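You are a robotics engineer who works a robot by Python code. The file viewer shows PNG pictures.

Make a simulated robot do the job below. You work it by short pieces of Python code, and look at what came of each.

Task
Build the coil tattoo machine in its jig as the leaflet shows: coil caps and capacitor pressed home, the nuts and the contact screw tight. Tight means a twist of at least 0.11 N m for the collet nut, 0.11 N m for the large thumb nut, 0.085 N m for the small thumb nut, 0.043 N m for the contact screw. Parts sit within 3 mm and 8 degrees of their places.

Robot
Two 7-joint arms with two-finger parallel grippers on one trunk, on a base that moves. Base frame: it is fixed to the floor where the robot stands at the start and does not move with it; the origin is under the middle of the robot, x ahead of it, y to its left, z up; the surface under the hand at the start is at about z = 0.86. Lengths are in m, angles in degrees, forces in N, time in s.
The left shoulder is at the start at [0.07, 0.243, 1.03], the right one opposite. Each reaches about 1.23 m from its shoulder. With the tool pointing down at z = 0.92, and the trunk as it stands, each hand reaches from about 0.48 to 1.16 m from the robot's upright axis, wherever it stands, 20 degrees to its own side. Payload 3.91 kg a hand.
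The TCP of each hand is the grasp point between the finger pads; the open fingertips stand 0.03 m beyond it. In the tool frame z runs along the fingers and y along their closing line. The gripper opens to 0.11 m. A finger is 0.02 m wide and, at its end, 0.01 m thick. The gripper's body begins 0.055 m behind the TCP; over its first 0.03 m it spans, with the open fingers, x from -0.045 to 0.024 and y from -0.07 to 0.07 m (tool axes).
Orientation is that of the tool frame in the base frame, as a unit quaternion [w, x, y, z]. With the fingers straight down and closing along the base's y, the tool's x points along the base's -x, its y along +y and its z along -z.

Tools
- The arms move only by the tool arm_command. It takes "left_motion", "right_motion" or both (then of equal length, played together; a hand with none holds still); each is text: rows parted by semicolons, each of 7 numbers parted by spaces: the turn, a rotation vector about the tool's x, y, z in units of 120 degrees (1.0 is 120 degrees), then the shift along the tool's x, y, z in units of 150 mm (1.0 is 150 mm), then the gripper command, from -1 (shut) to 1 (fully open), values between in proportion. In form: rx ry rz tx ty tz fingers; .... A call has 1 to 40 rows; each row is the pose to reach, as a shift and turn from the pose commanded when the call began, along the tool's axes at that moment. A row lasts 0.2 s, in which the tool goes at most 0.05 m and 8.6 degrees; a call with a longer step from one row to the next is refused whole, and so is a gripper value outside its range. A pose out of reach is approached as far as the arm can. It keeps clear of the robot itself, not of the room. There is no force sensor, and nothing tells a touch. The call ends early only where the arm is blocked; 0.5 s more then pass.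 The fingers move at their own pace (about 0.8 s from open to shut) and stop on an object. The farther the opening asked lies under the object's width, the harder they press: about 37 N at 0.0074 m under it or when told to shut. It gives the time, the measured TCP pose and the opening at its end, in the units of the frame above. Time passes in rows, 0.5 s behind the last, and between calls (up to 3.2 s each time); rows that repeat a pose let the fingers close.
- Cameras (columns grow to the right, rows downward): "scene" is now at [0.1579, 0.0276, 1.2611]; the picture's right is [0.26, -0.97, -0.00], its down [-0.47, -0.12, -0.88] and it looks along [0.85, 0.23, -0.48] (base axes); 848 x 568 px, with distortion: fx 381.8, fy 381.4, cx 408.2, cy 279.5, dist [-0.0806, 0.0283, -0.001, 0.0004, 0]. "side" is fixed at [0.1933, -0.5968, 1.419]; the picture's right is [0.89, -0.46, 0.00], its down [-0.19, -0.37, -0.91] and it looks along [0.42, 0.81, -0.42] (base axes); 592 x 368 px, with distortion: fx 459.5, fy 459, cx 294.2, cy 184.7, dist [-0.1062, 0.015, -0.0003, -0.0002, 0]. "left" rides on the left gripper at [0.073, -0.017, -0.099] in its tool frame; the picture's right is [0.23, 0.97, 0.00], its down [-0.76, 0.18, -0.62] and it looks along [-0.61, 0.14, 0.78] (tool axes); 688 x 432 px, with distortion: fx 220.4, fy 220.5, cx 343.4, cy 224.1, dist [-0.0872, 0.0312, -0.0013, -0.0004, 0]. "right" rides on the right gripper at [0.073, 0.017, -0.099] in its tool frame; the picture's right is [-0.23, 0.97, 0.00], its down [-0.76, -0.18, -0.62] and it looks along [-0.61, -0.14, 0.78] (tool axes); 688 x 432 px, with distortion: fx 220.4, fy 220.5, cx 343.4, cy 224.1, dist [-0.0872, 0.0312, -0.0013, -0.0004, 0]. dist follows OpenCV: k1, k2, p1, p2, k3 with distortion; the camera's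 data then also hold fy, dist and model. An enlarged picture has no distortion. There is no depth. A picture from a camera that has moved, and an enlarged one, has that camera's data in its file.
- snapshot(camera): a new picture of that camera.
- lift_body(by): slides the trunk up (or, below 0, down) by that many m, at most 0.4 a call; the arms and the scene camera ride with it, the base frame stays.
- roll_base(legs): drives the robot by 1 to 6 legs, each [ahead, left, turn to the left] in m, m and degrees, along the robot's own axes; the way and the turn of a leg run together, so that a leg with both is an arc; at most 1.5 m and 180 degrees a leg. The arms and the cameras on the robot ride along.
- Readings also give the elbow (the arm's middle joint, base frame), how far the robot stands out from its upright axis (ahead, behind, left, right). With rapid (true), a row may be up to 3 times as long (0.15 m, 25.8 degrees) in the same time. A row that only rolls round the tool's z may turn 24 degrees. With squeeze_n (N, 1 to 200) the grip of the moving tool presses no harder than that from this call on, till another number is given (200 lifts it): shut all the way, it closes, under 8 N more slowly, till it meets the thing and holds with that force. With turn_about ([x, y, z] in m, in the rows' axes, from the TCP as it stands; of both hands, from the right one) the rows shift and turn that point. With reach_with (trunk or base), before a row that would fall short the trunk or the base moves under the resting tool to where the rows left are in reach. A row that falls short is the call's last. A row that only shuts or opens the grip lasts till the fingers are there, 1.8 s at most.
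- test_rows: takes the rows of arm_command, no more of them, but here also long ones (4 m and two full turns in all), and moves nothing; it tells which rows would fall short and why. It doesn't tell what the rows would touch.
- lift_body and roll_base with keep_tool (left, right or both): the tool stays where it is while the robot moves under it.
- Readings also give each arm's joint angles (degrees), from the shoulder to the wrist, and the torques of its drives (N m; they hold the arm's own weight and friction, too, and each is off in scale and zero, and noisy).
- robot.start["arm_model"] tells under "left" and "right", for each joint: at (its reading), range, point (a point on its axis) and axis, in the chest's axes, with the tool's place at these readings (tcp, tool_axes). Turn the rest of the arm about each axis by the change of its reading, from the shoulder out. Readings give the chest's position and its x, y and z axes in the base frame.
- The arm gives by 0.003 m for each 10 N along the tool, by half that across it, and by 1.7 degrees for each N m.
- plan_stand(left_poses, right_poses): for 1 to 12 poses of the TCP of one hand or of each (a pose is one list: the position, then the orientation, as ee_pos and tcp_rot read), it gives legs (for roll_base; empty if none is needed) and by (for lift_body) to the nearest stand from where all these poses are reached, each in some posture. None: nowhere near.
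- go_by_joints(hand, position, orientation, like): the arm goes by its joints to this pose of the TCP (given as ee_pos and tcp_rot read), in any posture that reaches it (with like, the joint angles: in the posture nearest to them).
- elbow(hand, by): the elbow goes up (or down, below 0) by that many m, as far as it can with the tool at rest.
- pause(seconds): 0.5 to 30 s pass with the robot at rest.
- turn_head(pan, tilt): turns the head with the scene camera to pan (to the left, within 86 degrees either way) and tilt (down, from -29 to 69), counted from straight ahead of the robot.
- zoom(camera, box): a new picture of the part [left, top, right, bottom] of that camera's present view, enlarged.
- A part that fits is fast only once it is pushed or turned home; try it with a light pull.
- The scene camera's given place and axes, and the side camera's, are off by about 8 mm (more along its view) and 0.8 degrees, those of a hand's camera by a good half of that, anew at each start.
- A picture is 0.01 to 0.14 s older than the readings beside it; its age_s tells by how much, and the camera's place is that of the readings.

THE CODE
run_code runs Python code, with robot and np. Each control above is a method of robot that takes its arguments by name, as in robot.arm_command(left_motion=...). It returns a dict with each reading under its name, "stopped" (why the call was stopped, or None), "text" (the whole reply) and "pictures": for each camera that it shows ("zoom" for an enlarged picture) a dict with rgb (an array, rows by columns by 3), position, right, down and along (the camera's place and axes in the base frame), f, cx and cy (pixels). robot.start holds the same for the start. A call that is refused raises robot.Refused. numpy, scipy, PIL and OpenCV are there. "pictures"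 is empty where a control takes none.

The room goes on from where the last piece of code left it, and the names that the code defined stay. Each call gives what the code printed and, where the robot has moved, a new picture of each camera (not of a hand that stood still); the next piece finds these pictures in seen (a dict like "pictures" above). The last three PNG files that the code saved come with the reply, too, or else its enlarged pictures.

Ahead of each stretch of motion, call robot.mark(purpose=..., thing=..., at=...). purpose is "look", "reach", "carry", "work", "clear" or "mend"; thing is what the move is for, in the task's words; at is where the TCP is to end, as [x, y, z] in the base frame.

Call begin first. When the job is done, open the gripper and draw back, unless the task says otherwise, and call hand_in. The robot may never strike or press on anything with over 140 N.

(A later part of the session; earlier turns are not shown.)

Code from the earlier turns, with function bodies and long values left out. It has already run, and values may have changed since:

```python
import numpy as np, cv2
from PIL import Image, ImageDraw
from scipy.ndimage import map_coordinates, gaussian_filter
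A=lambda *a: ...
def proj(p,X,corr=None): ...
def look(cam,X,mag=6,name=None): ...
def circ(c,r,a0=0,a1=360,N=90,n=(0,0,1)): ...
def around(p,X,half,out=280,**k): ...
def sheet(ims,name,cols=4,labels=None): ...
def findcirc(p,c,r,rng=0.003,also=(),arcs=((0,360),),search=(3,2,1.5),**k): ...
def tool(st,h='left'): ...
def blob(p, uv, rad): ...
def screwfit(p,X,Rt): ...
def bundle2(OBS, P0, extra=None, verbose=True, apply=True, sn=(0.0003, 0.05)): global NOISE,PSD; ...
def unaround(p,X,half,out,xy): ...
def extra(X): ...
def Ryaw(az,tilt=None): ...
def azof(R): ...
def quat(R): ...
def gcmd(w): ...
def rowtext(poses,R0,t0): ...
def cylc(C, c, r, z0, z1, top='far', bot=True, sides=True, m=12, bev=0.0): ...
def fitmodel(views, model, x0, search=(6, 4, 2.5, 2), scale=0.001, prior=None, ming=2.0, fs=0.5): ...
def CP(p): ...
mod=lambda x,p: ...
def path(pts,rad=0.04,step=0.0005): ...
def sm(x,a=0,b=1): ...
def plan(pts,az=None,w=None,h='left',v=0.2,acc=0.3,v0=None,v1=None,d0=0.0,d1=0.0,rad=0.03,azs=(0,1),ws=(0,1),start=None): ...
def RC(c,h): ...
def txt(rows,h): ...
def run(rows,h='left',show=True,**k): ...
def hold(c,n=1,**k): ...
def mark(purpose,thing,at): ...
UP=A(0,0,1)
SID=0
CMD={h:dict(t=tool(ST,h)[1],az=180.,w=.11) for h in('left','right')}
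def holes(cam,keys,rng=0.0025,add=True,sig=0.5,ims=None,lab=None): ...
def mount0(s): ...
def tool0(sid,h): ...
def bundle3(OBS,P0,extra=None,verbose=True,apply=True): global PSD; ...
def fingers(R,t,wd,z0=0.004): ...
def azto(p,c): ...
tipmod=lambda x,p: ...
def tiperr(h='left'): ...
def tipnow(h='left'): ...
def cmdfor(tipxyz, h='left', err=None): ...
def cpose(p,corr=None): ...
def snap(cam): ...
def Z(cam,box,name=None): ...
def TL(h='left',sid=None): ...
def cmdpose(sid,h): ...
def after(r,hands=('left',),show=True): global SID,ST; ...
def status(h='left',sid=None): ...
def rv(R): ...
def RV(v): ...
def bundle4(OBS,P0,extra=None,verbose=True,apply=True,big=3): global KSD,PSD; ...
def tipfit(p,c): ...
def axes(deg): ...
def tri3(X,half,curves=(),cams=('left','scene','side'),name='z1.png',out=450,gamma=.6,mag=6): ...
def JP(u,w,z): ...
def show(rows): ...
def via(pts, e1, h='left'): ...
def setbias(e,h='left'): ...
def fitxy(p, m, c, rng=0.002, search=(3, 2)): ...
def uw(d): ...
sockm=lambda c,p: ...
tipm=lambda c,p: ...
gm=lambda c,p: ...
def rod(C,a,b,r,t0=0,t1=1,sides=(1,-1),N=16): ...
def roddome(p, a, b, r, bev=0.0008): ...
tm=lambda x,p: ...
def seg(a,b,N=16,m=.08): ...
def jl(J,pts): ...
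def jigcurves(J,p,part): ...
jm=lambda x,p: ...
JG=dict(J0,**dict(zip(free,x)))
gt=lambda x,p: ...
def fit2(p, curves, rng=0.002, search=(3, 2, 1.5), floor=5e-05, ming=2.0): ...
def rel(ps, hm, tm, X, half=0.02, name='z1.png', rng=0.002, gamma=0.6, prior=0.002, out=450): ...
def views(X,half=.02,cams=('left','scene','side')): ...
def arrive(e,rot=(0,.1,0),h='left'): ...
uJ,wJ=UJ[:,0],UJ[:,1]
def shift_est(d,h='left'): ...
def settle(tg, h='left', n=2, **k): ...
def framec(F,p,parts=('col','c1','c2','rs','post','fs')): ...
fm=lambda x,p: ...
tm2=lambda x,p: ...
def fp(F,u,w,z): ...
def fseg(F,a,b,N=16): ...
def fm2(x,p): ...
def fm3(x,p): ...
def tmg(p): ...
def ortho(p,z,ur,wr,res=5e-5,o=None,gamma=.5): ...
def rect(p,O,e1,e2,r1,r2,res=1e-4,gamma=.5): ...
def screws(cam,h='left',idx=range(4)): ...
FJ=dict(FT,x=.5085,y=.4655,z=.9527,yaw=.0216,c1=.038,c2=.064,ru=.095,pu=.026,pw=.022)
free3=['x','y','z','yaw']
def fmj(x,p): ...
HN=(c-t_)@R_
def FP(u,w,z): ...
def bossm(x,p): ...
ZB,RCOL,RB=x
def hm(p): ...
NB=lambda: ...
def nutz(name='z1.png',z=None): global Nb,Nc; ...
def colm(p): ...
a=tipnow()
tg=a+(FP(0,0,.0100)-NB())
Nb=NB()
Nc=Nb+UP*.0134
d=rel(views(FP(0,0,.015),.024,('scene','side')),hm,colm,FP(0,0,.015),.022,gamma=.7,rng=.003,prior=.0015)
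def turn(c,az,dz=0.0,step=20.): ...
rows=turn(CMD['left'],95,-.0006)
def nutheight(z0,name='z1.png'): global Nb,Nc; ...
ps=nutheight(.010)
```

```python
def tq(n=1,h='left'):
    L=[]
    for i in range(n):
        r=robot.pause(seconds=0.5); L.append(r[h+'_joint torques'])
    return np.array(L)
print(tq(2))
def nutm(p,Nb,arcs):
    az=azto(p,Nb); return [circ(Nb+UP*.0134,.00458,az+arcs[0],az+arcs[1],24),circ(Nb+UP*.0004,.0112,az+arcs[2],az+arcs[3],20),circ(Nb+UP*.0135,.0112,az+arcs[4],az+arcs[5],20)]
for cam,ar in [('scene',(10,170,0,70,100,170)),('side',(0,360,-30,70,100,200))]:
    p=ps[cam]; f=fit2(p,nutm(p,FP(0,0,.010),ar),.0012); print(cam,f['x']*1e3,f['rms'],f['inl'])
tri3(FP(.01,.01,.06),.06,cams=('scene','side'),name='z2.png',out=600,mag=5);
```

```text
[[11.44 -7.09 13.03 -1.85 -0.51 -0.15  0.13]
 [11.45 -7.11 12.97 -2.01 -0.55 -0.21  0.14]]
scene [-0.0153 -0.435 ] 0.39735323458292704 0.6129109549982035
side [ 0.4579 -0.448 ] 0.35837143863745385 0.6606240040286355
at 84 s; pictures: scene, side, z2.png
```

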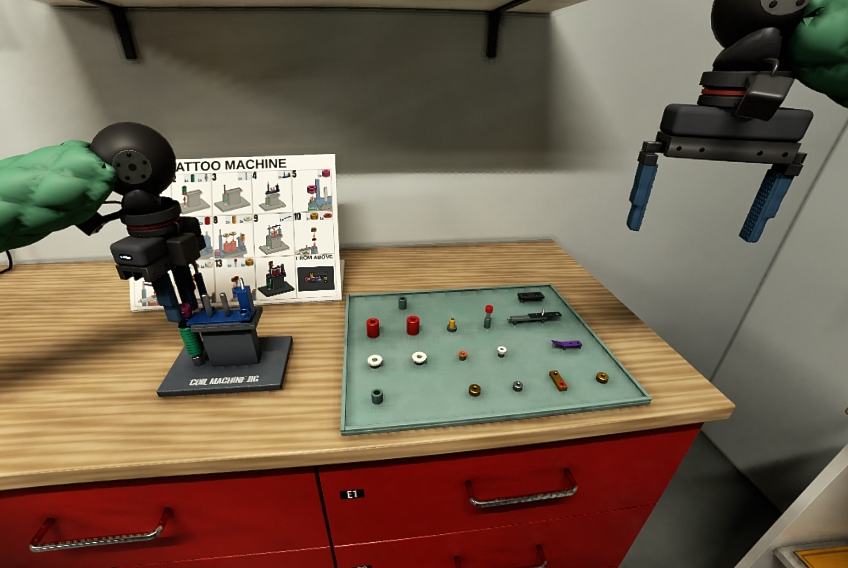

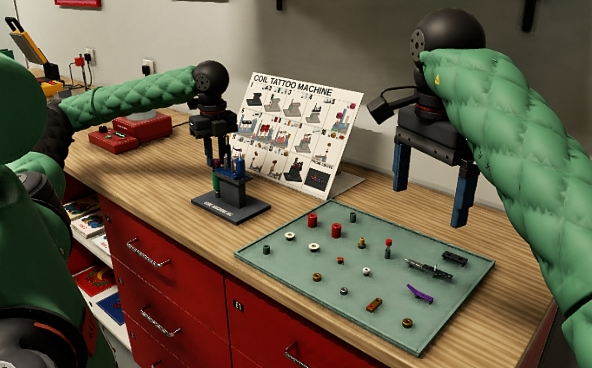

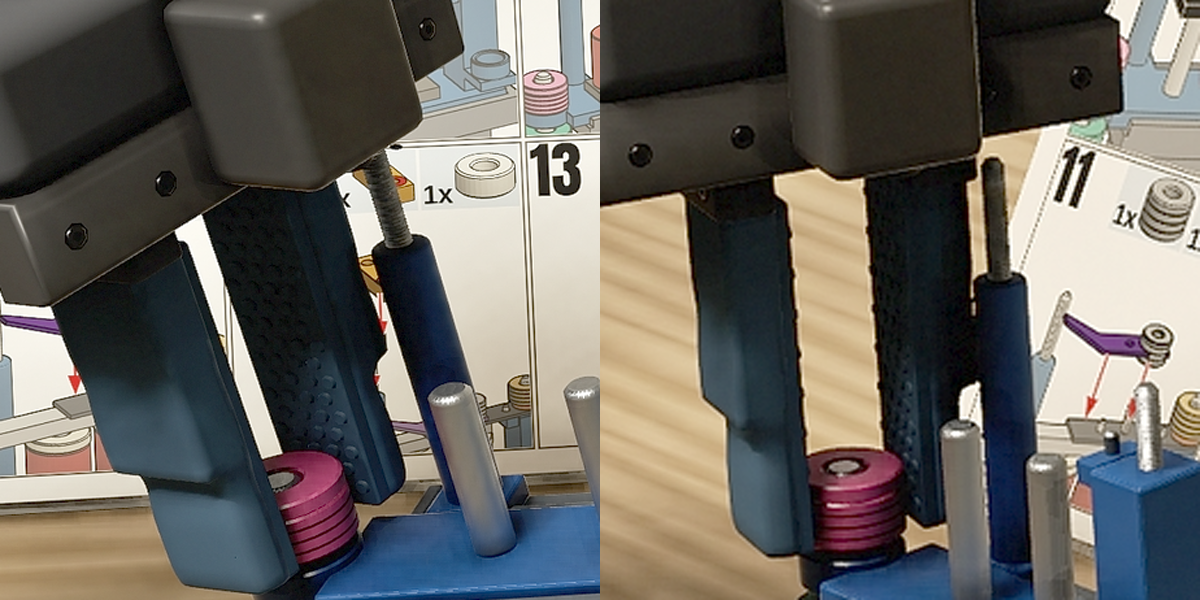

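```python
c=CMD['left']
rows=hold(c,1,w=.028); rows+=turn(rows[-1],210,.0012,step=22); rows+=hold(rows[-1],1,w=0.0)
r=run(rows)
Nb=FP(0,0,.010); Nc=Nb+UP*.0134
d=rel(views(FP(0,0,.015),.024,('scene','side')),hm,colm,FP(0,0,.015),.022,gamma=.7,rng=.002,prior=.0015)
print('nut bottom',uw(Nb+d-FP(0,0,0)))
tri3(FP(0,0,.017),.02,cams=('left',),name='z2.png');
```

```text
#34 t=87.1 left cmd [509.7 465.7 993.6] az 210.0 read-cmd [-1.6 -0.7  3.1] [-0.17  0.19  0.13] cam-cmd [-0.9 -0.1  2.8] [-0.13  0.12  0.11] w 0.0222 stopped None
   q [109.8, 86.3, -89.2, 129.6, 104.3, -104.7, 75.4] tq [11.95, -12.36, 14.45, -1.52, -0.03, 0.36, 0.16] chest z 1.0288 [240.0, -90.0]
  scene: held [-0.28 -0.34] rms 0.37 inl 0.65 fixed [0.02 0.4 ] rms 0.19 inl 0.88 resid [-0.02 -0.14] sd [0.1 0.1]
  side: held [ 0.06 -0.29] rms 0.27 inl 0.78 fixed [0.22 0.2 ] rms 0.26 inl 0.79 resid [-0.02  0.2 ] sd [0.12 0.12]
  rel (u,w,z) [-0.09 -0.04  0.74] sd [0.23 0.29 0.2 ]
nut bottom [-0.09 -0.04 10.74]
at 87 s; pictures: scene, left, side, z1.png, z2.png
```

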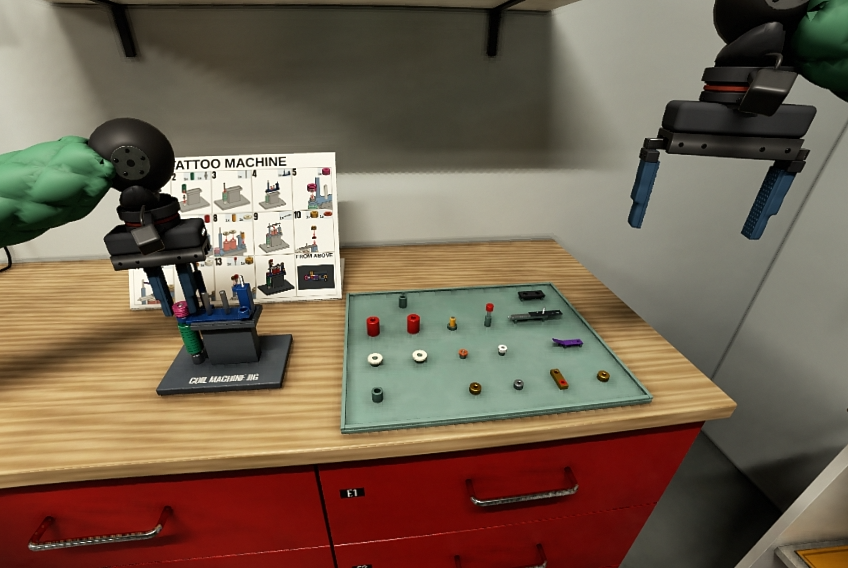

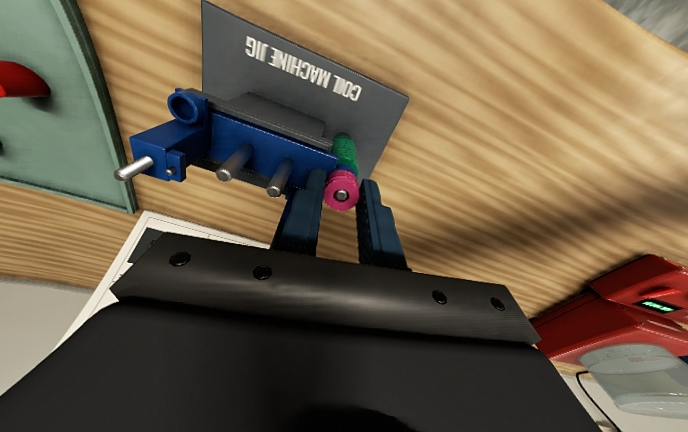

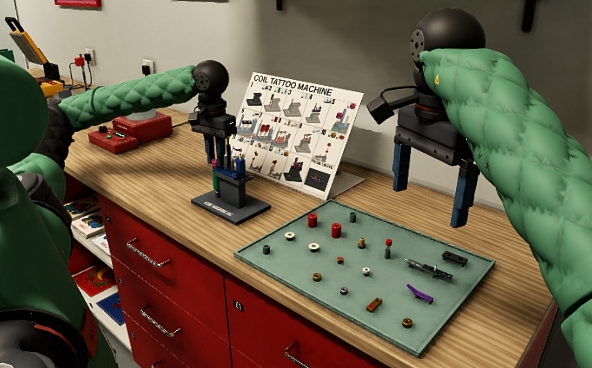

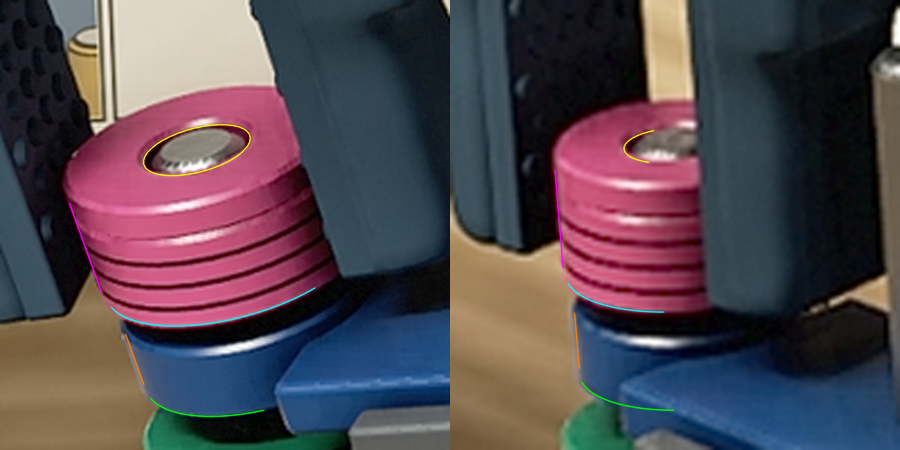

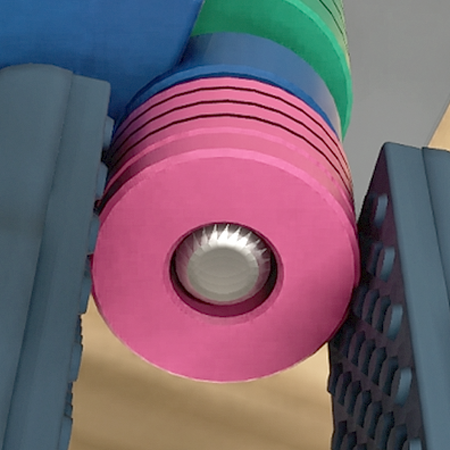

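```python
def stroke(a0,a1,wopen,dz=-.0004,back=True):
    c=CMD['left']; rows=turn(c,a1,dz,step=21)+[]
    rows+=hold(rows[-1],1)
    r=run(rows,show=False); t7=r['left_joint torques']
    print('stroke end: az',a1,'tq',t7,'w',r['left_grip_width'],'read az',round(azof(tool(r)[0]),2))
    return r
def regrip(a0,wopen,dz=0.0):
    rows=hold(CMD['left'],1,w=wopen); rows+=turn(rows[-1],a0,dz,step=22); rows+=hold(rows[-1],1,w=0.0); return run(rows,show=False)
stroke(210,93,.028,-.0008); regrip(210,.028,.0004)
def pinkz(z0):
    global Nb,Nc
    Nb=FP(0,0,z0); Nc=Nb+UP*.0134
    d=rel(views(FP(0,0,.015),.024,('scene','side')),hm,colm,FP(0,0,.015),.022,gamma=.7,rng=.001,prior=.0015)
    print('nut bottom',uw(Nb+d-FP(0,0,0)))
pinkz(.010)
```

```text
stroke end: az 93 tq [12.3, -10.11, 14.22, -1.58, -0.11, 0.26, 0.27] w 0.0222 read az 92.75
  scene: held [ 0.1  -0.06] rms 0.38 inl 0.64 fixed [0.31 0.39] rms 0.22 inl 0.84 resid [-0.02 -0.11] sd [0.1 0.1]
  side: held [0.29 0.09] rms 0.27 inl 0.78 fixed [0.51 0.36] rms 0.23 inl 0.83 resid [-0.02  0.15] sd [0.12 0.12]
  rel (u,w,z) [ 0.02 -0.22  0.54] sd [0.23 0.29 0.2 ]
nut bottom [ 0.02 -0.22 10.54]
at 92 s; pictures: scene, side, z1.png
```

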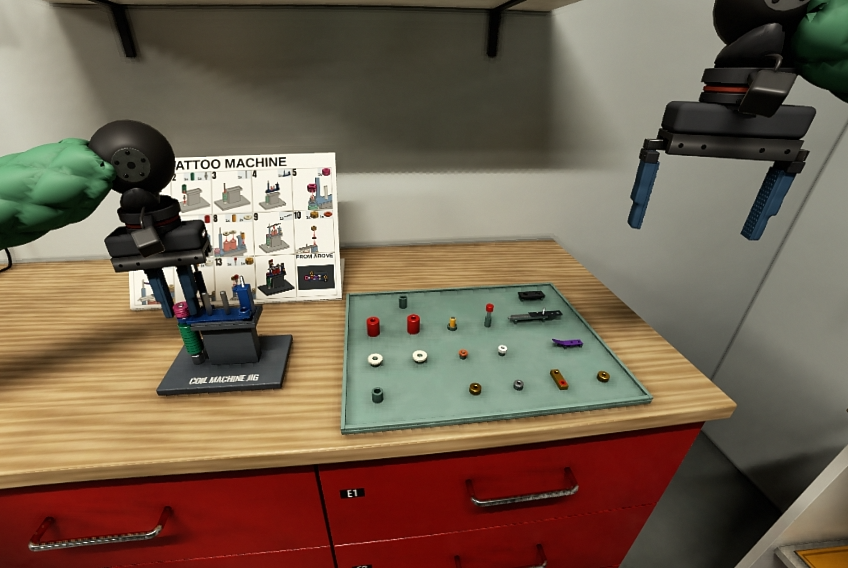

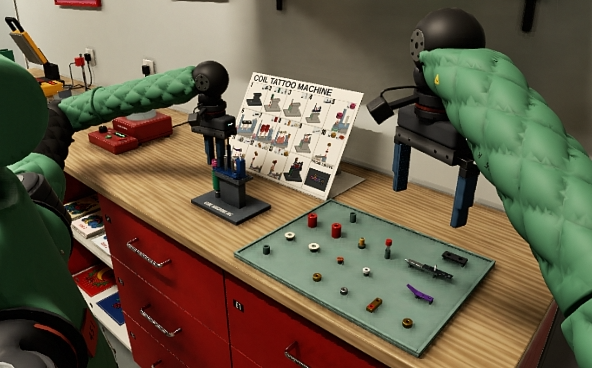

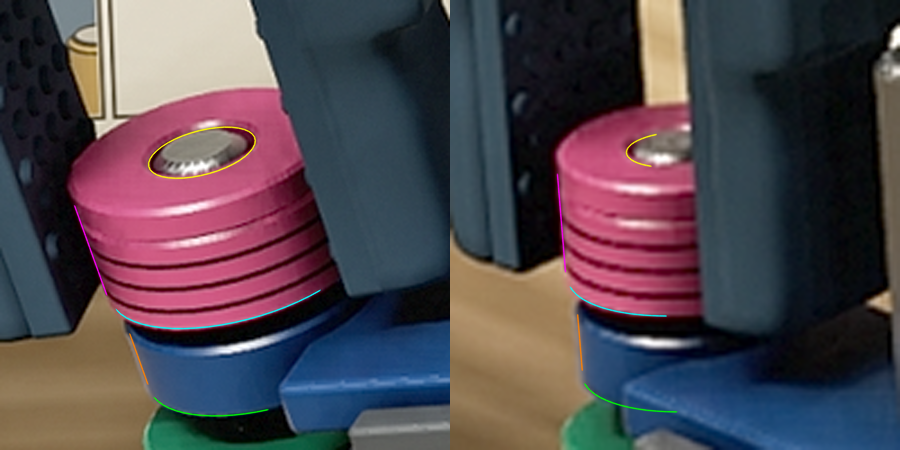

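```python
def stroke(a1,dz=-.0003,step=21,**k):
    c=CMD['left']; rows=turn(c,a1,dz,step=step); rows+=hold(rows[-1],2)
    r=run(rows,show=False,**k); R,t=tool(r); R2,t2=tool0(SID,'left')
    print(f'#{SID} stroke to',a1,'tq',r['left_joint torques'],'w',r['left_grip_width'],'az err',round((azof(R)-a1+180)%360-180,2),round((azof(R2)-a1+180)%360-180,2),'z err',round((t[2]+t2[2])/2*1e3-CMD['left']['t'][2]*1e3,1),'chest',r['chest position'][2])
    return r
def regrip(a0,wopen,dz=0.0,**k):
    rows=hold(CMD['left'],1,w=wopen); rows+=turn(rows[-1],a0,dz,step=22); rows+=hold(rows[-1],2); rows+=hold(rows[-1],1,w=0.0); r=run(rows,show=False,**k)
    R,t=tool(r); R2,t2=tool0(SID,'left'); print(f'#{SID} regrip tq',r['left_joint torques'],'w',r['left_grip_width'],'z err',round((t[2]+t2[2])/2*1e3-CMD['left']['t'][2]*1e3,1),'chest',r['chest position'][2]); return r
r=stroke(93,squeeze_n=10)
if r['left_joint torques'][6]>0.08:
    regrip(210,.028,.0003); pinkz(.0097)
```

```text
#37 stroke to 93 tq [12.59, -10.89, 13.94, -1.74, -0.06, 0.38, 0.21] w 0.0227 az err -0.0 -0.06 z err 1.7 chest 1.0302
#38 regrip tq [13.29, -10.45, 15.28, -1.98, -0.07, 0.09, 0.23] w 0.0226 z err 2.4 chest 1.0313
  scene: held [-0.29 -0.03] rms 0.42 inl 0.58 fixed [-0.1   0.39] rms 0.22 inl 0.84 resid [-0.02 -0.12] sd [0.1 0.1]
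  side: held [-0.01  0.02] rms 0.28 inl 0.77 fixed [0.13 0.23] rms 0.23 inl 0.83 resid [-0.01  0.16] sd [0.12 0.13]
  rel (u,w,z) [-0.06 -0.08  0.41] sd [0.24 0.29 0.2 ]
nut bottom [-0.06 -0.08 10.11]
at 97 s; pictures: scene, side, z1.png
```

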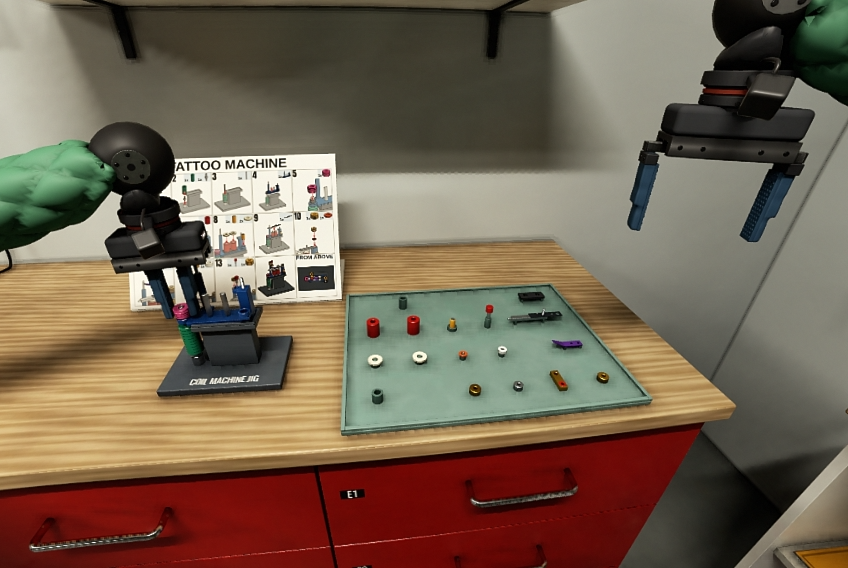

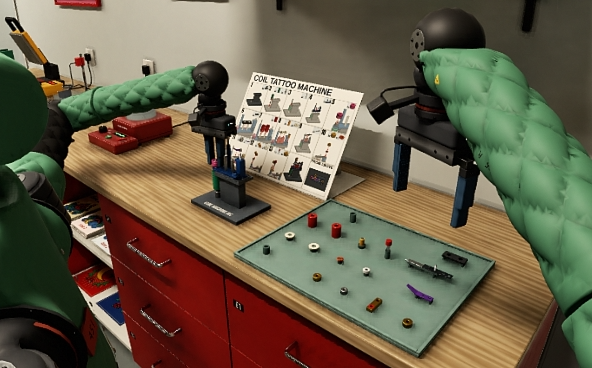

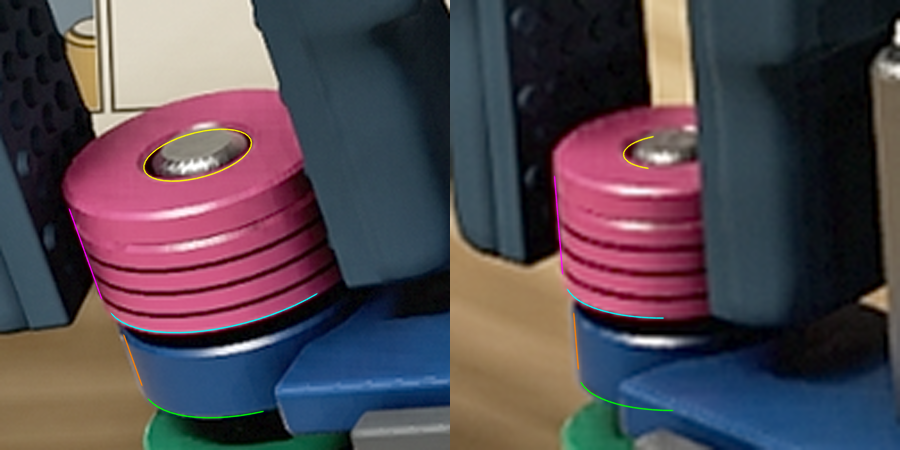

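```python
z0=.0094
for i in range(3):
    r=stroke(93)
    if r['left_joint torques'][6]<0.09: break
    regrip(210,.028,.0003); pinkz(z0); z0-=.0003
```

```text
#39 stroke to 93 tq [13.55, -11.46, 15.1, -2.37, -0.14, 0.06, 0.24] w 0.0226 az err -0.08 -0.02 z err 1.4 chest 1.0308
#40 regrip tq [13.17, -13.07, 15.29, -1.98, -0.16, 0.23, 0.15] w 0.0226 z err 2.7 chest 1.0301
  scene: held [-0.02 -0.23] rms 0.41 inl 0.60 fixed [0.19 0.23] rms 0.20 inl 0.86 resid [-0.02 -0.15] sd [0.1 0.1]
  side: held [0.36 0.09] rms 0.28 inl 0.76 fixed [0.52 0.25] rms 0.27 inl 0.78 resid [-0.01  0.22] sd [0.12 0.13]
  rel (u,w,z) [-0.04 -0.11  0.44] sd [0.24 0.3  0.21]
nut bottom [-0.04 -0.11  9.84]
#41 stroke to 93 tq [12.09, -8.84, 13.84, -2.43, -0.74, -0.21, 0.25] w 0.0226 az err -0.08 -0.32 z err 2.4 chest 1.0307
#42 regrip tq [13.2, -12.32, 14.97, -1.93, -0.1, 0.22, 0.16] w 0.0226 z err 2.2 chest 1.0301
  scene: held [ 0.02 -0.11] rms 0.42 inl 0.59 fixed [0.22 0.35] rms 0.21 inl 0.85 resid [-0.03 -0.17] sd [0.1 0.1]
  side: held [0.27 0.23] rms 0.27 inl 0.77 fixed [0.33 0.33] rms 0.27 inl 0.78 resid [-0.01  0.23] sd [0.12 0.13]
  rel (u,w,z) [-0.14  0.08  0.29] sd [0.24 0.3  0.21]
nut bottom [-0.14  0.08  9.39]
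#43 stroke to 93 tq [12.15, -9.58, 14.64, -2.09, -0.15, 0.23, 0.29] w 0.0223 az err -0.25 -0.31 z err 1.6 chest 1.0326
#44 regrip tq [14.45, -12.2, 15.77, -1.58, 0.02, 0.13, 0.22] w 0.022 z err 0.6 chest 1.0294
  scene: held [ 0.1  -0.17] rms 0.44 inl 0.56 fixed [0.35 0.34] rms 0.19 inl 0.87 resid [-0.03 -0.18] sd [0.1  0.11]
  side: held [0.27 0.16] rms 0.26 inl 0.78 fixed [0.38 0.33] rms 0.27 inl 0.78 resid [-0.01  0.23] sd [0.12 0.13]
  rel (u,w,z) [-0.15  0.03  0.37] sd [0.25 0.3  0.21]
nut bottom [-0.15  0.03  9.17]
at 113 s; pictures: scene, side, z1.png
```

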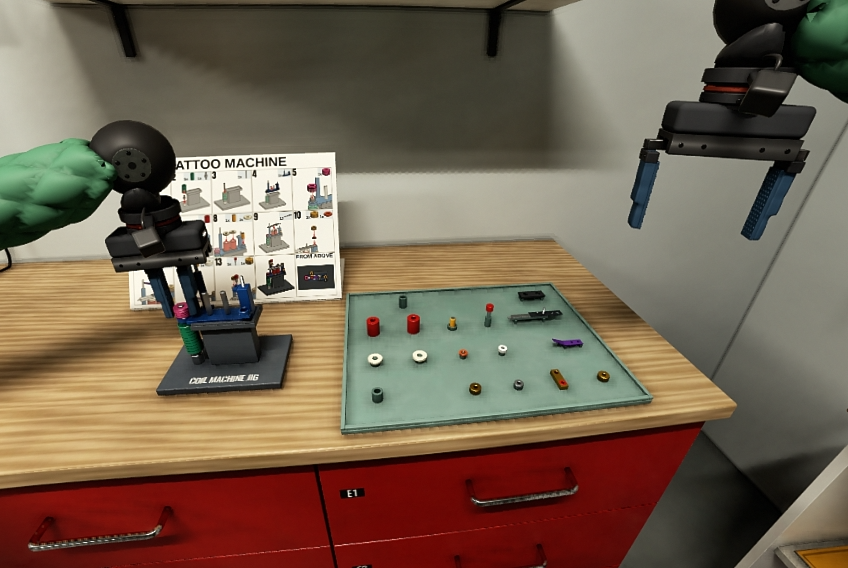

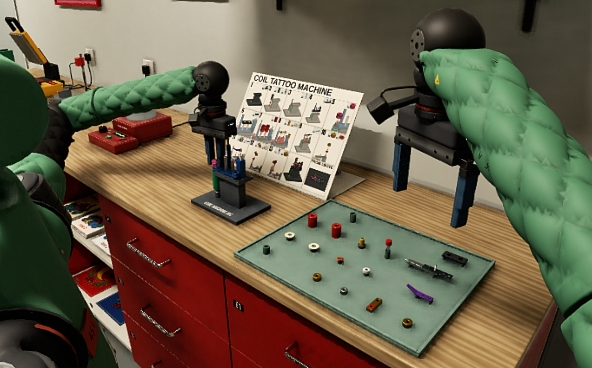

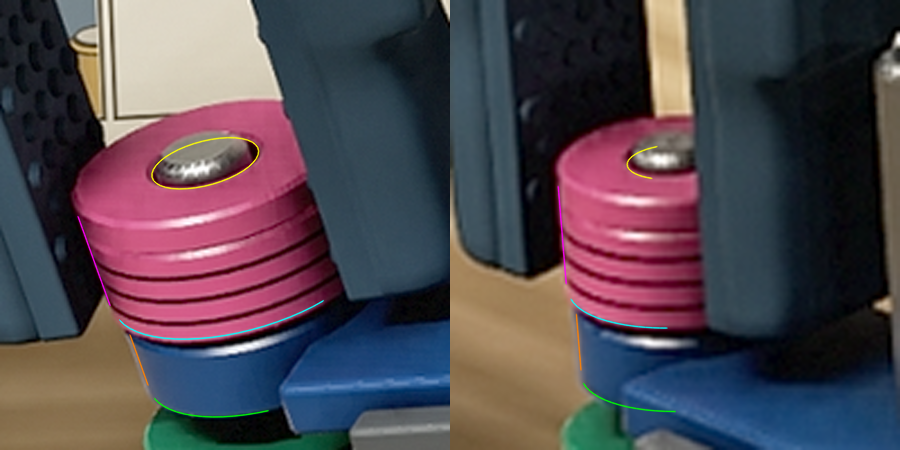

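```python
zl=9.17
def pinkz(z0):
    global Nb,Nc
    Nb=FP(0,0,z0); Nc=Nb+UP*.0134
    hm2=lambda p: hm(p)[:1]+hm(p)[2:]+[circ(Nc+UP*.0001,.0112,azto(p,Nb)+200,azto(p,Nb)+260,16)]
    import io,contextlib
    with contextlib.redirect_stdout(io.StringIO()): d=rel(views(FP(0,0,.015),.024,('scene','side')),hm,colm,FP(0,0,.015),.022,gamma=.7,rng=.0006,prior=.0015)
    z=uw(Nb+d-FP(0,0,0)); print('nut bottom',z); return z[2]
for i in range(3):
    r=stroke(93)
    if r['left_joint torques'][6]<0.10: break
    regrip(210,.028,.0003); z=pinkz((zl-.3)/1e3)
    if zl-z<.1: break
    zl=z
```

```text
#45 stroke to 93 tq [13.5, -10.32, 15.3, -1.73, 0.11, 0.08, 0.29] w 0.022 az err 0.16 -0.05 z err 0.6 chest 1.0308
#46 regrip tq [13.31, -12.83, 15.35, -1.59, -0.1, 0.33, 0.15] w 0.022 z err 2.0 chest 1.0287
nut bottom [-0.07 -0.14  8.91]
#47 stroke to 93 tq [14.45, -11.61, 16.04, -1.98, -0.36, 0.14, 0.22] w 0.022 az err -0.41 -0.32 z err 1.9 chest 1.0309
#48 regrip tq [13.59, -15.12, 15.38, -1.13, 0.31, 1.11, 0.18] w 0.0222 z err 1.3 chest 1.0293
nut bottom [ 0.07 -0.29  8.71]
#49 stroke to 93 tq [13.28, -8.38, 15.34, -3.76, -1.29, -0.09, 0.12] w 0.0222 az err -0.41 -0.55 z err 1.8 chest 1.0331
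#50 regrip tq [13.59, -15.04, 15.48, -0.95, 0.13, 0.8, 0.2] w 0.0222 z err 2.4 chest 1.0289
nut bottom [ 0.07 -0.25  8.32]
at 128 s; pictures: scene, side, z1.png
```

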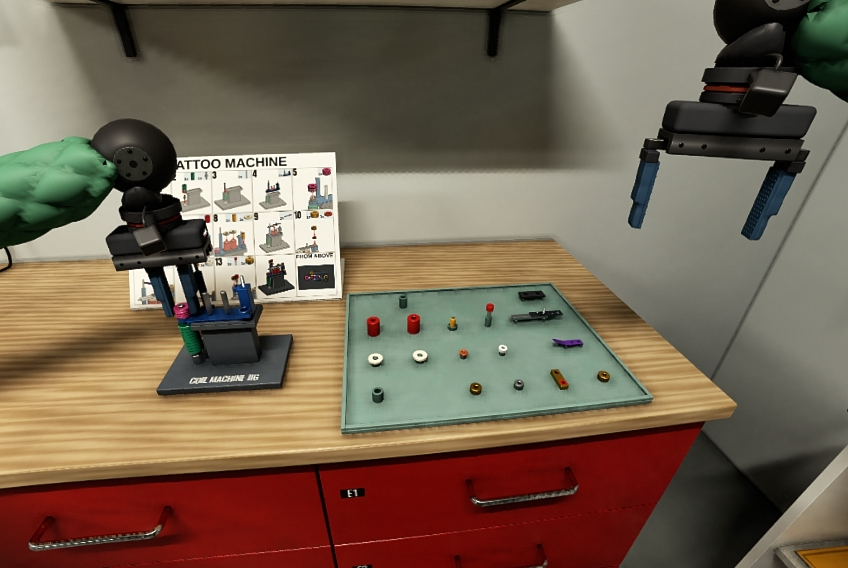

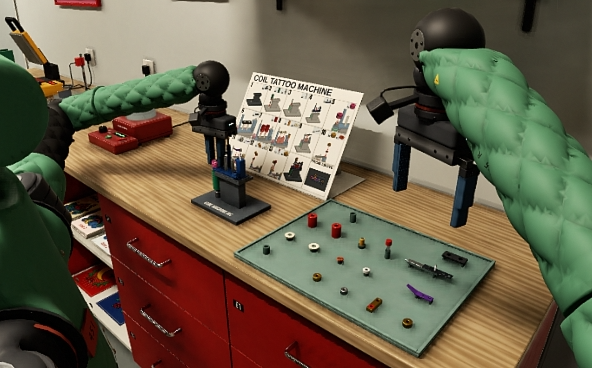

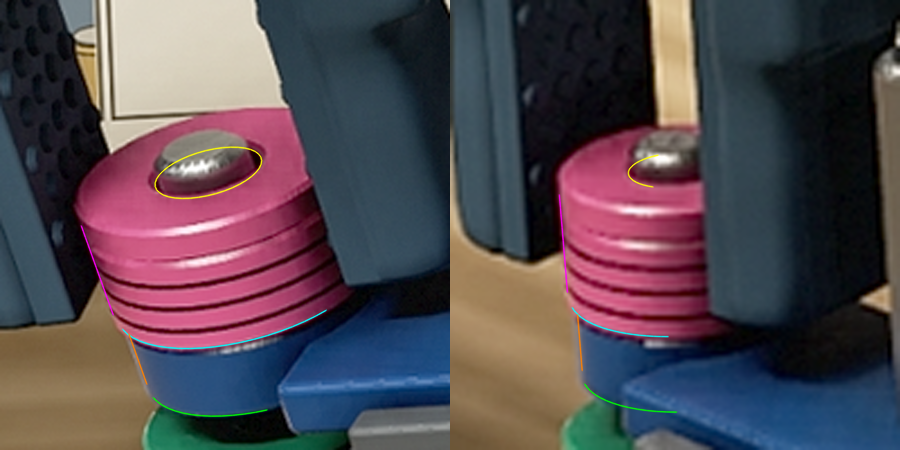

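```python
c=CMD['left']; c2=dict(c,t=c['t']-uJ*.0005-wJ*.0005)
rows=hold(c2,1)+turn(c2,93,-.0002,step=18); rows+=hold(rows[-1],2); r=run(rows)
print(tq(2))
```

```text
#51 t=130.4 left cmd [509. 466. 993.] az 93.0 read-cmd [ 0.6 -0.3  1.5] [-0.17  0.16  0.08] cam-cmd [-1.1 -2.1  1.1] [-0.2   0.07  0.01] w 0.0227 stopped None
   q [108.1, 86.5, -87.9, 129.8, 104.0, -104.4, -41.7] tq [12.47, -9.94, 13.89, -2.66, -0.45, -0.3, 0.17] chest z 1.0308 [130.0, -210.0]
[[12.79 -9.71 14.23 -2.57 -0.54 -0.33  0.13]
 [12.52 -9.64 14.25 -2.39 -0.56 -0.32  0.19]]
at 131 s; pictures: scene, left, side
```

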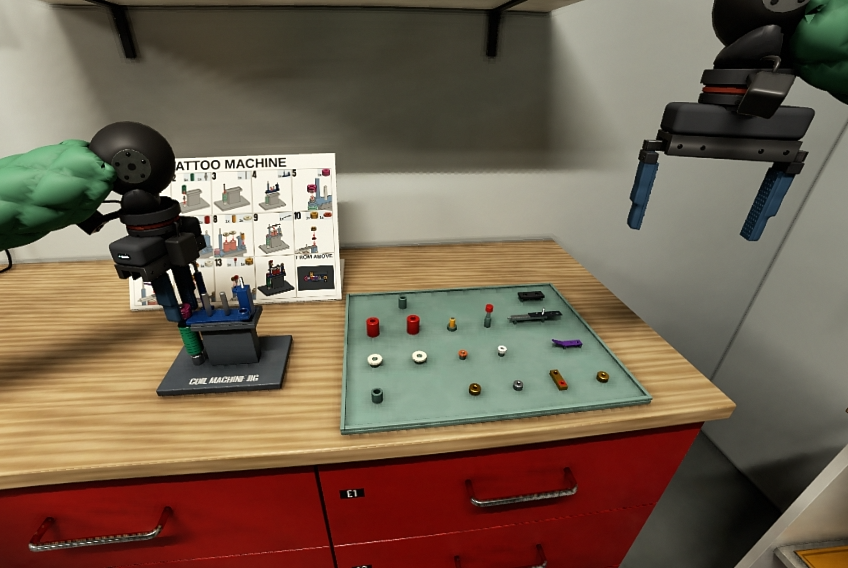

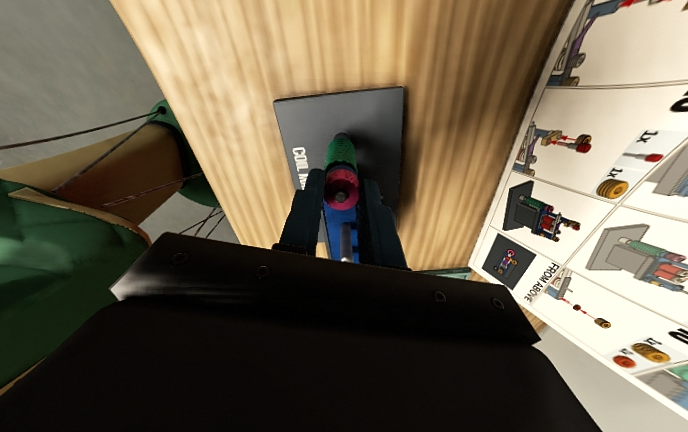

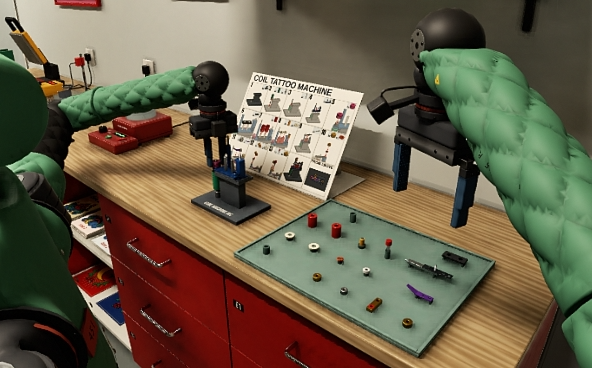

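```python
def enh(p,X,half,out=600,k=5):
    im=around(p,X,half,out).astype(np.float32); g=np.log(im.sum(2)+15); d=g-cv2.GaussianBlur(g,(0,0),10)
    return np.repeat(np.clip(128+d*255*k/2,0,255).astype(np.uint8)[...,None],3,2)
pn=look('left',FP(0,0,.018),6); pn51=pn
sheet([around(pn,FP(0,0,.018),.018,600,gamma=.45),enh(pn,FP(0,0,.018),.018)],'z1.png')
tri3(FP(0,0,.012),.018,cams=('scene','side'),name='z2.png',gamma=.45,out=500);
```

```text
at 131 s; pictures: z1.png, z2.png
```

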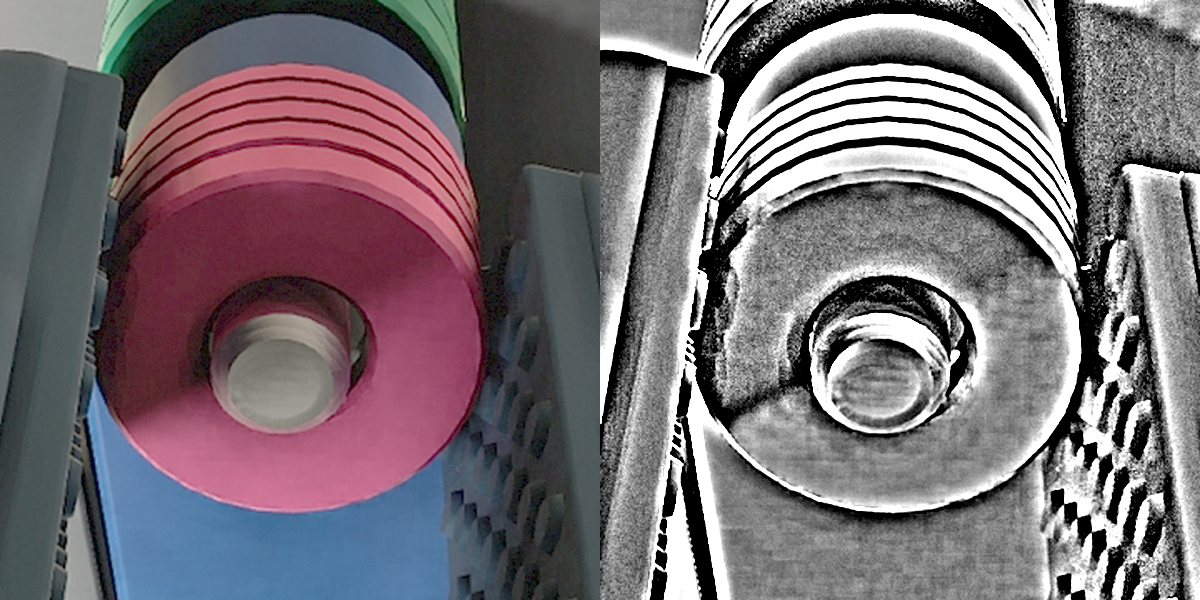

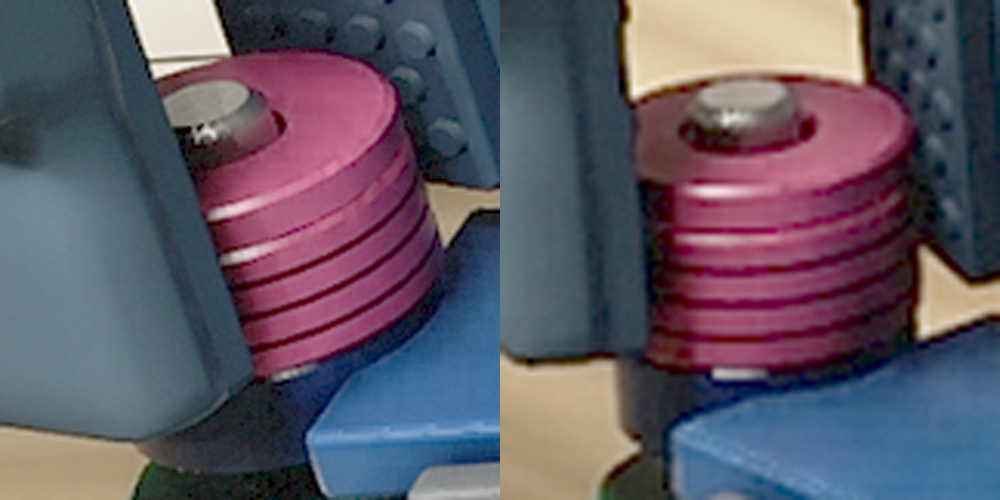

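```python
def unwrap(p,c,rz,a0,a1,da=.25):
    a=np.radians(np.arange(a0,a1,da)); im=p['rgb'].astype(float).sum(2); out=[]
    for r_,z_ in rz:
        X=A(c)+np.column_stack([r_*np.cos(a),r_*np.sin(a),np.full(len(a),z_)]); uv=proj(p,X); out.append(map_coordinates(im,[uv[:,1],uv[:,0]],order=1,mode='nearest'))
    return np.degrees(a),np.array(out)
def spec(a,V,Ns=np.arange(16,100)):
    L=np.log(V+15); L=L-gaussian_filter(L,(0,30),mode='nearest'); w=np.hanning(len(a))
    Fq=np.array([(L*w*np.exp(-1j*n*np.radians(a))).sum(1)/w.sum() for n in Ns]); return Ns,Fq
def topcentre(p,z,r=.0112,c0=None):
    c0=FP(0,0,z) if c0 is None else c0; az=azto(p,c0); c,rf,e,E=findcirc(p,c0,r,.002,arcs=((az+110,az+250),),fixr=False); return c,rf,e
c,rf,e=topcentre(pn,.0213); print(uw(c-FP(0,0,0)),rf,e); az=azto(pn,c)
rz=[(r_,0) for r_ in np.arange(.0095,.0112,.0001)]+[(.0112,-z_) for z_ in np.arange(0,.0135,.0001)]
a,V=unwrap(pn,c,rz,az-55,az+55); Ns,Fq=spec(a,V); pw=(np.abs(Fq)**2).mean(1)**.5; print([(int(n),round(v*1e3,1)) for n,v in zip(Ns,pw) if n%4==0])
L=np.log(V+15); L=L-gaussian_filter(L,(0,20),mode='nearest')
Image.fromarray(cv2.resize(np.clip(128+L*2500,0,255).astype(np.uint8),None,fx=2.5,fy=3,interpolation=cv2.INTER_LINEAR)).save('z1.png')
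```

```text
[ 1.56 -1.   21.3 ] 0.011470828745193768 0.1756165643566374
[(16, np.float64(12.2)), (20, np.float64(12.9)), (24, np.float64(17.3)), (28, np.float64(29.3)), (32, np.float64(27.7)), (36, np.float64(14.7)), (40, np.float64(9.3)), (44, np.float64(7.2)), (48, np.float64(7.3)), (52, np.float64(9.3)), (56, np.float64(8.8)), (60, np.float64(10.5)), (64, np.float64(9.1)), (68, np.float64(7.7)), (72, np.float64(6.7)), (76, np.float64(5.8)), (80, np.float64(6.1)), (84, np.float64(6.3)), (88, np.float64(6.7)), (92, np.float64(6.1)), (96, np.float64(4.9))]
at 131 s; pictures: z1.png
```

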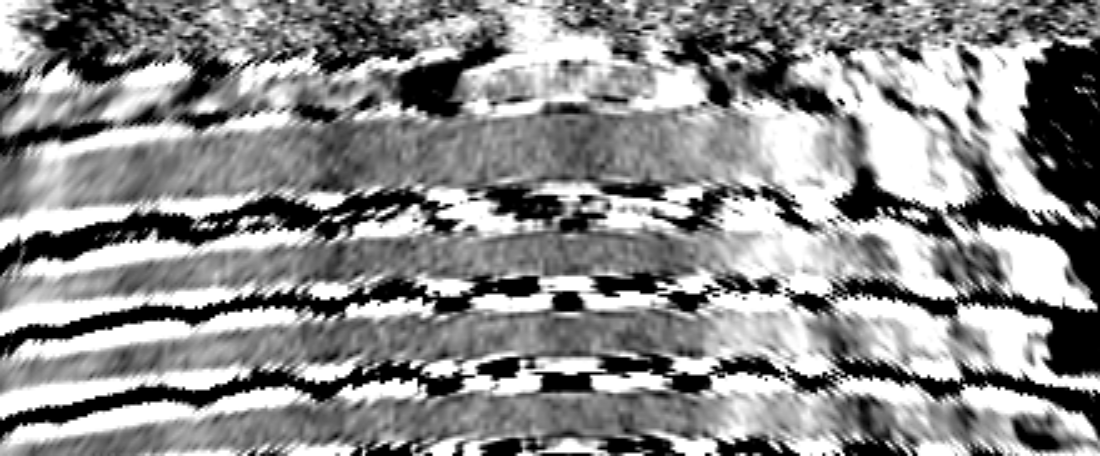

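```python
regrip(210,.028,.0003,squeeze_n=15); pinkz(.0081)
def facets(p,c,r,zr,N=None,span=45):
    az=azto(p,c); rz=[(r,-z_) for z_ in np.arange(zr[0],zr[1],.00005)]
    a,V=unwrap(p,c,rz,az-span,az+span); L=np.log(V+15); L=L-gaussian_filter(L,(0,20),mode='nearest')
    return cv2.resize(np.clip(128+L*1500,0,255).astype(np.uint8),None,fx=3,fy=1.5,interpolation=cv2.INTER_LINEAR)
def handfix(p,z,r):
    c,rf,e=topcentre(p,z,r); R_,t_=TL('left',p['sid']); return (c-t_)@R_
pa=look('left',FP(0,0,.018),6); ca=handfix(pa,.0213,.0112); R_,t_=TL(); ia=facets(pa,t_+R_@ca,.0112,(.003,.013))
r=run(turn(CMD['left'],180,0,step=10))
pb_=look('left',FP(0,0,.018),6); cb=handfix(pb_,.0213,.0112); R_,t_=TL(); ib=facets(pb_,t_+R_@cb,.0112,(.003,.013)); print(ca*1e3,cb*1e3)
Image.fromarray(np.vstack([ia,ib])).save('z2.png')
```

```text
#52 regrip tq [12.83, -12.4, 14.12, -0.47, 0.24, 0.05, 0.14] w 0.0224 z err 2.8 chest 1.0307
nut bottom [-0.05 -0.1   8.12]
#53 t=135.8 left cmd [509.  466.  993.3] az 180.0 read-cmd [-1.5  0.6  3.3] [ 0.11 -0.    0.  ] cam-cmd [-2.  -1.1  1.4] [ 0.08 -0.13 -0.  ] w 0.0226 stopped None
   q [109.2, 86.4, -88.6, 129.9, 104.0, -104.6, 45.4] tq [13.42, -12.49, 15.52, -1.82, -0.06, 0.27, 0.15] chest z 1.0306 [210.0, -120.0]
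[-1.441   0.1624 23.3211] [-2.709   0.4827 23.319 ]
at 136 s; pictures: scene, left, side, z1.png, z2.png
```

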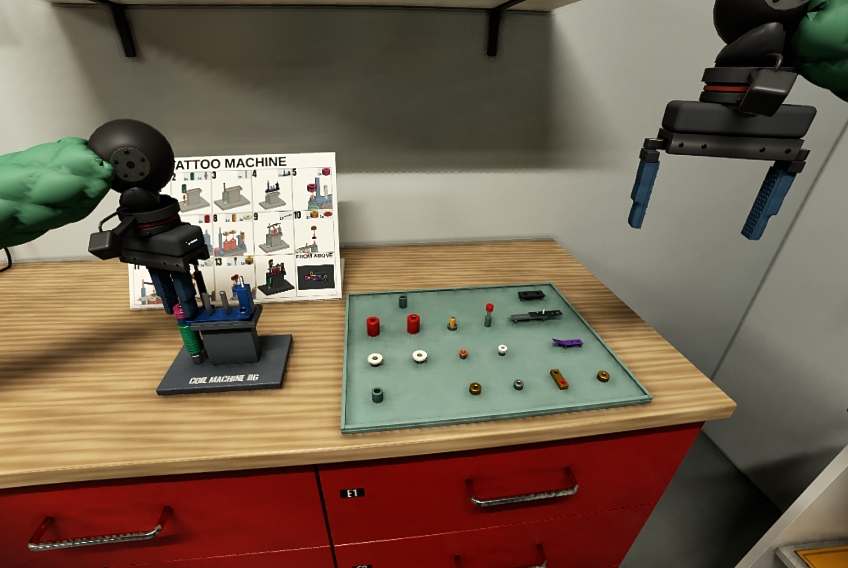

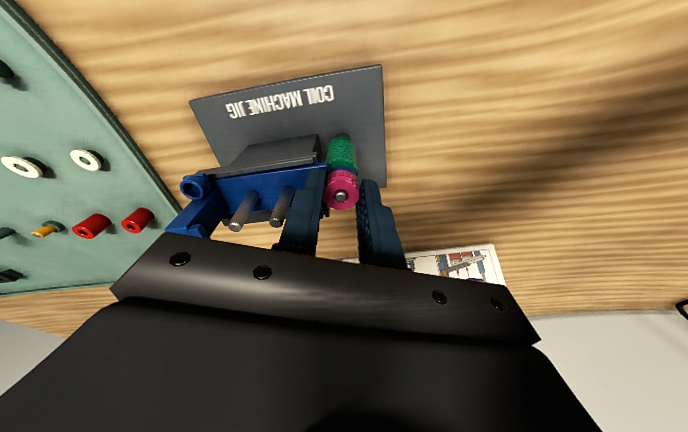

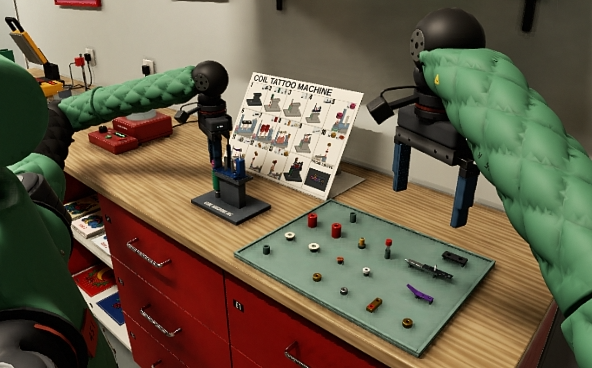

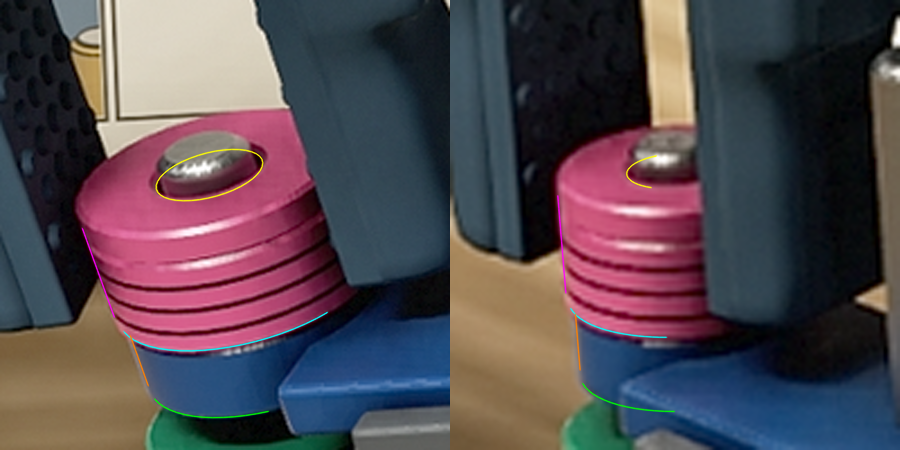

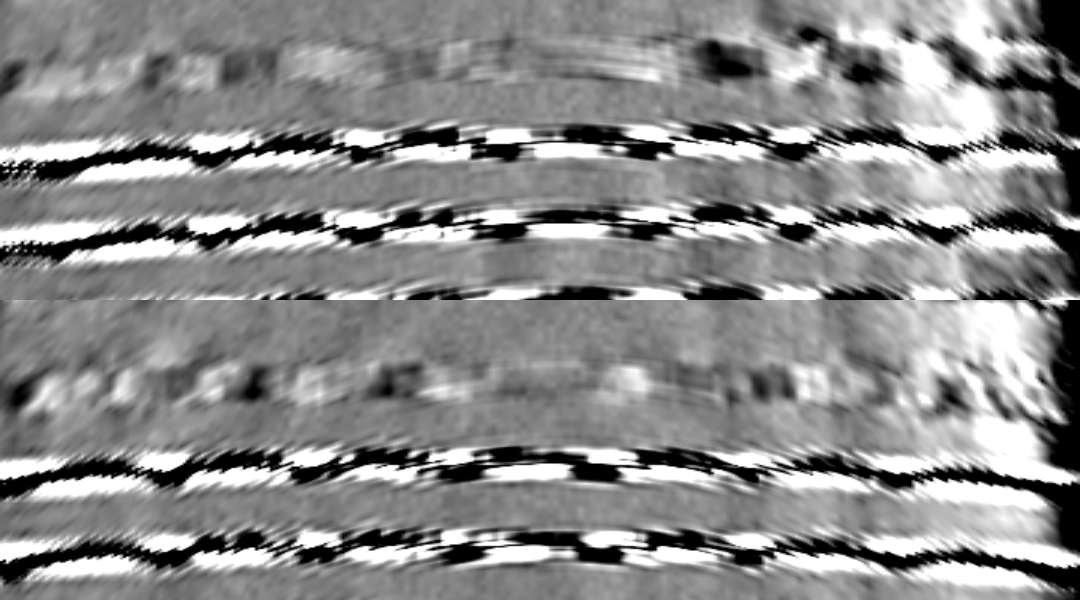

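```python
rows=hold(CMD['left'],1)+turn(CMD['left'],163,0,step=6)
r=run(rows,squeeze_n=25)
pc=look('left',FP(0,0,.018),6); cc=handfix(pc,.0213,.0112); R_,t_=TL(); ic=facets(pc,t_+R_@cc,.0112,(.003,.013)); print(cc*1e3)
Image.fromarray(np.vstack([ib,ic])).save('z2.png')
vj=[look(c,JP(.05,0,.995),5.2) for c in('scene','side')]
def fmj(x,p):
    F=dict(FJ,**dict(zip(free3,x))); return framec(F,p,('c1','c2','rs','fs') if p['cam']=='scene' else ('c1','c2','rs'))
x,e=fitmodel(vj,fmj,[FJ[k] for k in free3],search=(6,4,2,1.5),prior=[.003]*4); print(x*1e3,[FJ[k]*1e3 for k in free3],e)
sheet([around(p,fp(FJ,.05,0,.02),.075,650,curves=fmj(x,p)+jigcurves(JG,p,'top'),gamma=.7) for p in vj],'z1.png')
```

```text
#54 t=137.0 left cmd [509.  466.  993.3] az 163.0 read-cmd [-0.2 -0.1  2.4] [0.15 0.21 0.45] cam-cmd [-0.3 -0.6  1.7] [0.11 0.13 0.33] w 0.022 stopped None
   q [108.1, 86.2, -87.5, 129.8, 104.0, -104.9, 28.8] tq [11.98, -10.97, 14.13, -1.09, 0.16, 0.34, 0.15] chest z 1.0307 [200.0, -140.0]
[-1.5693  0.0868 23.3226]
[508.0507 465.633  953.7063  20.7795] [np.float64(507.6043993883855), np.float64(465.2925038259405), np.float64(953.7100573240119), np.float64(21.324601253851583)] [(0.17, 0.92), (0.22, 1.0)]
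at 137 s; pictures: scene, left, side, z2.png, z1.png
```

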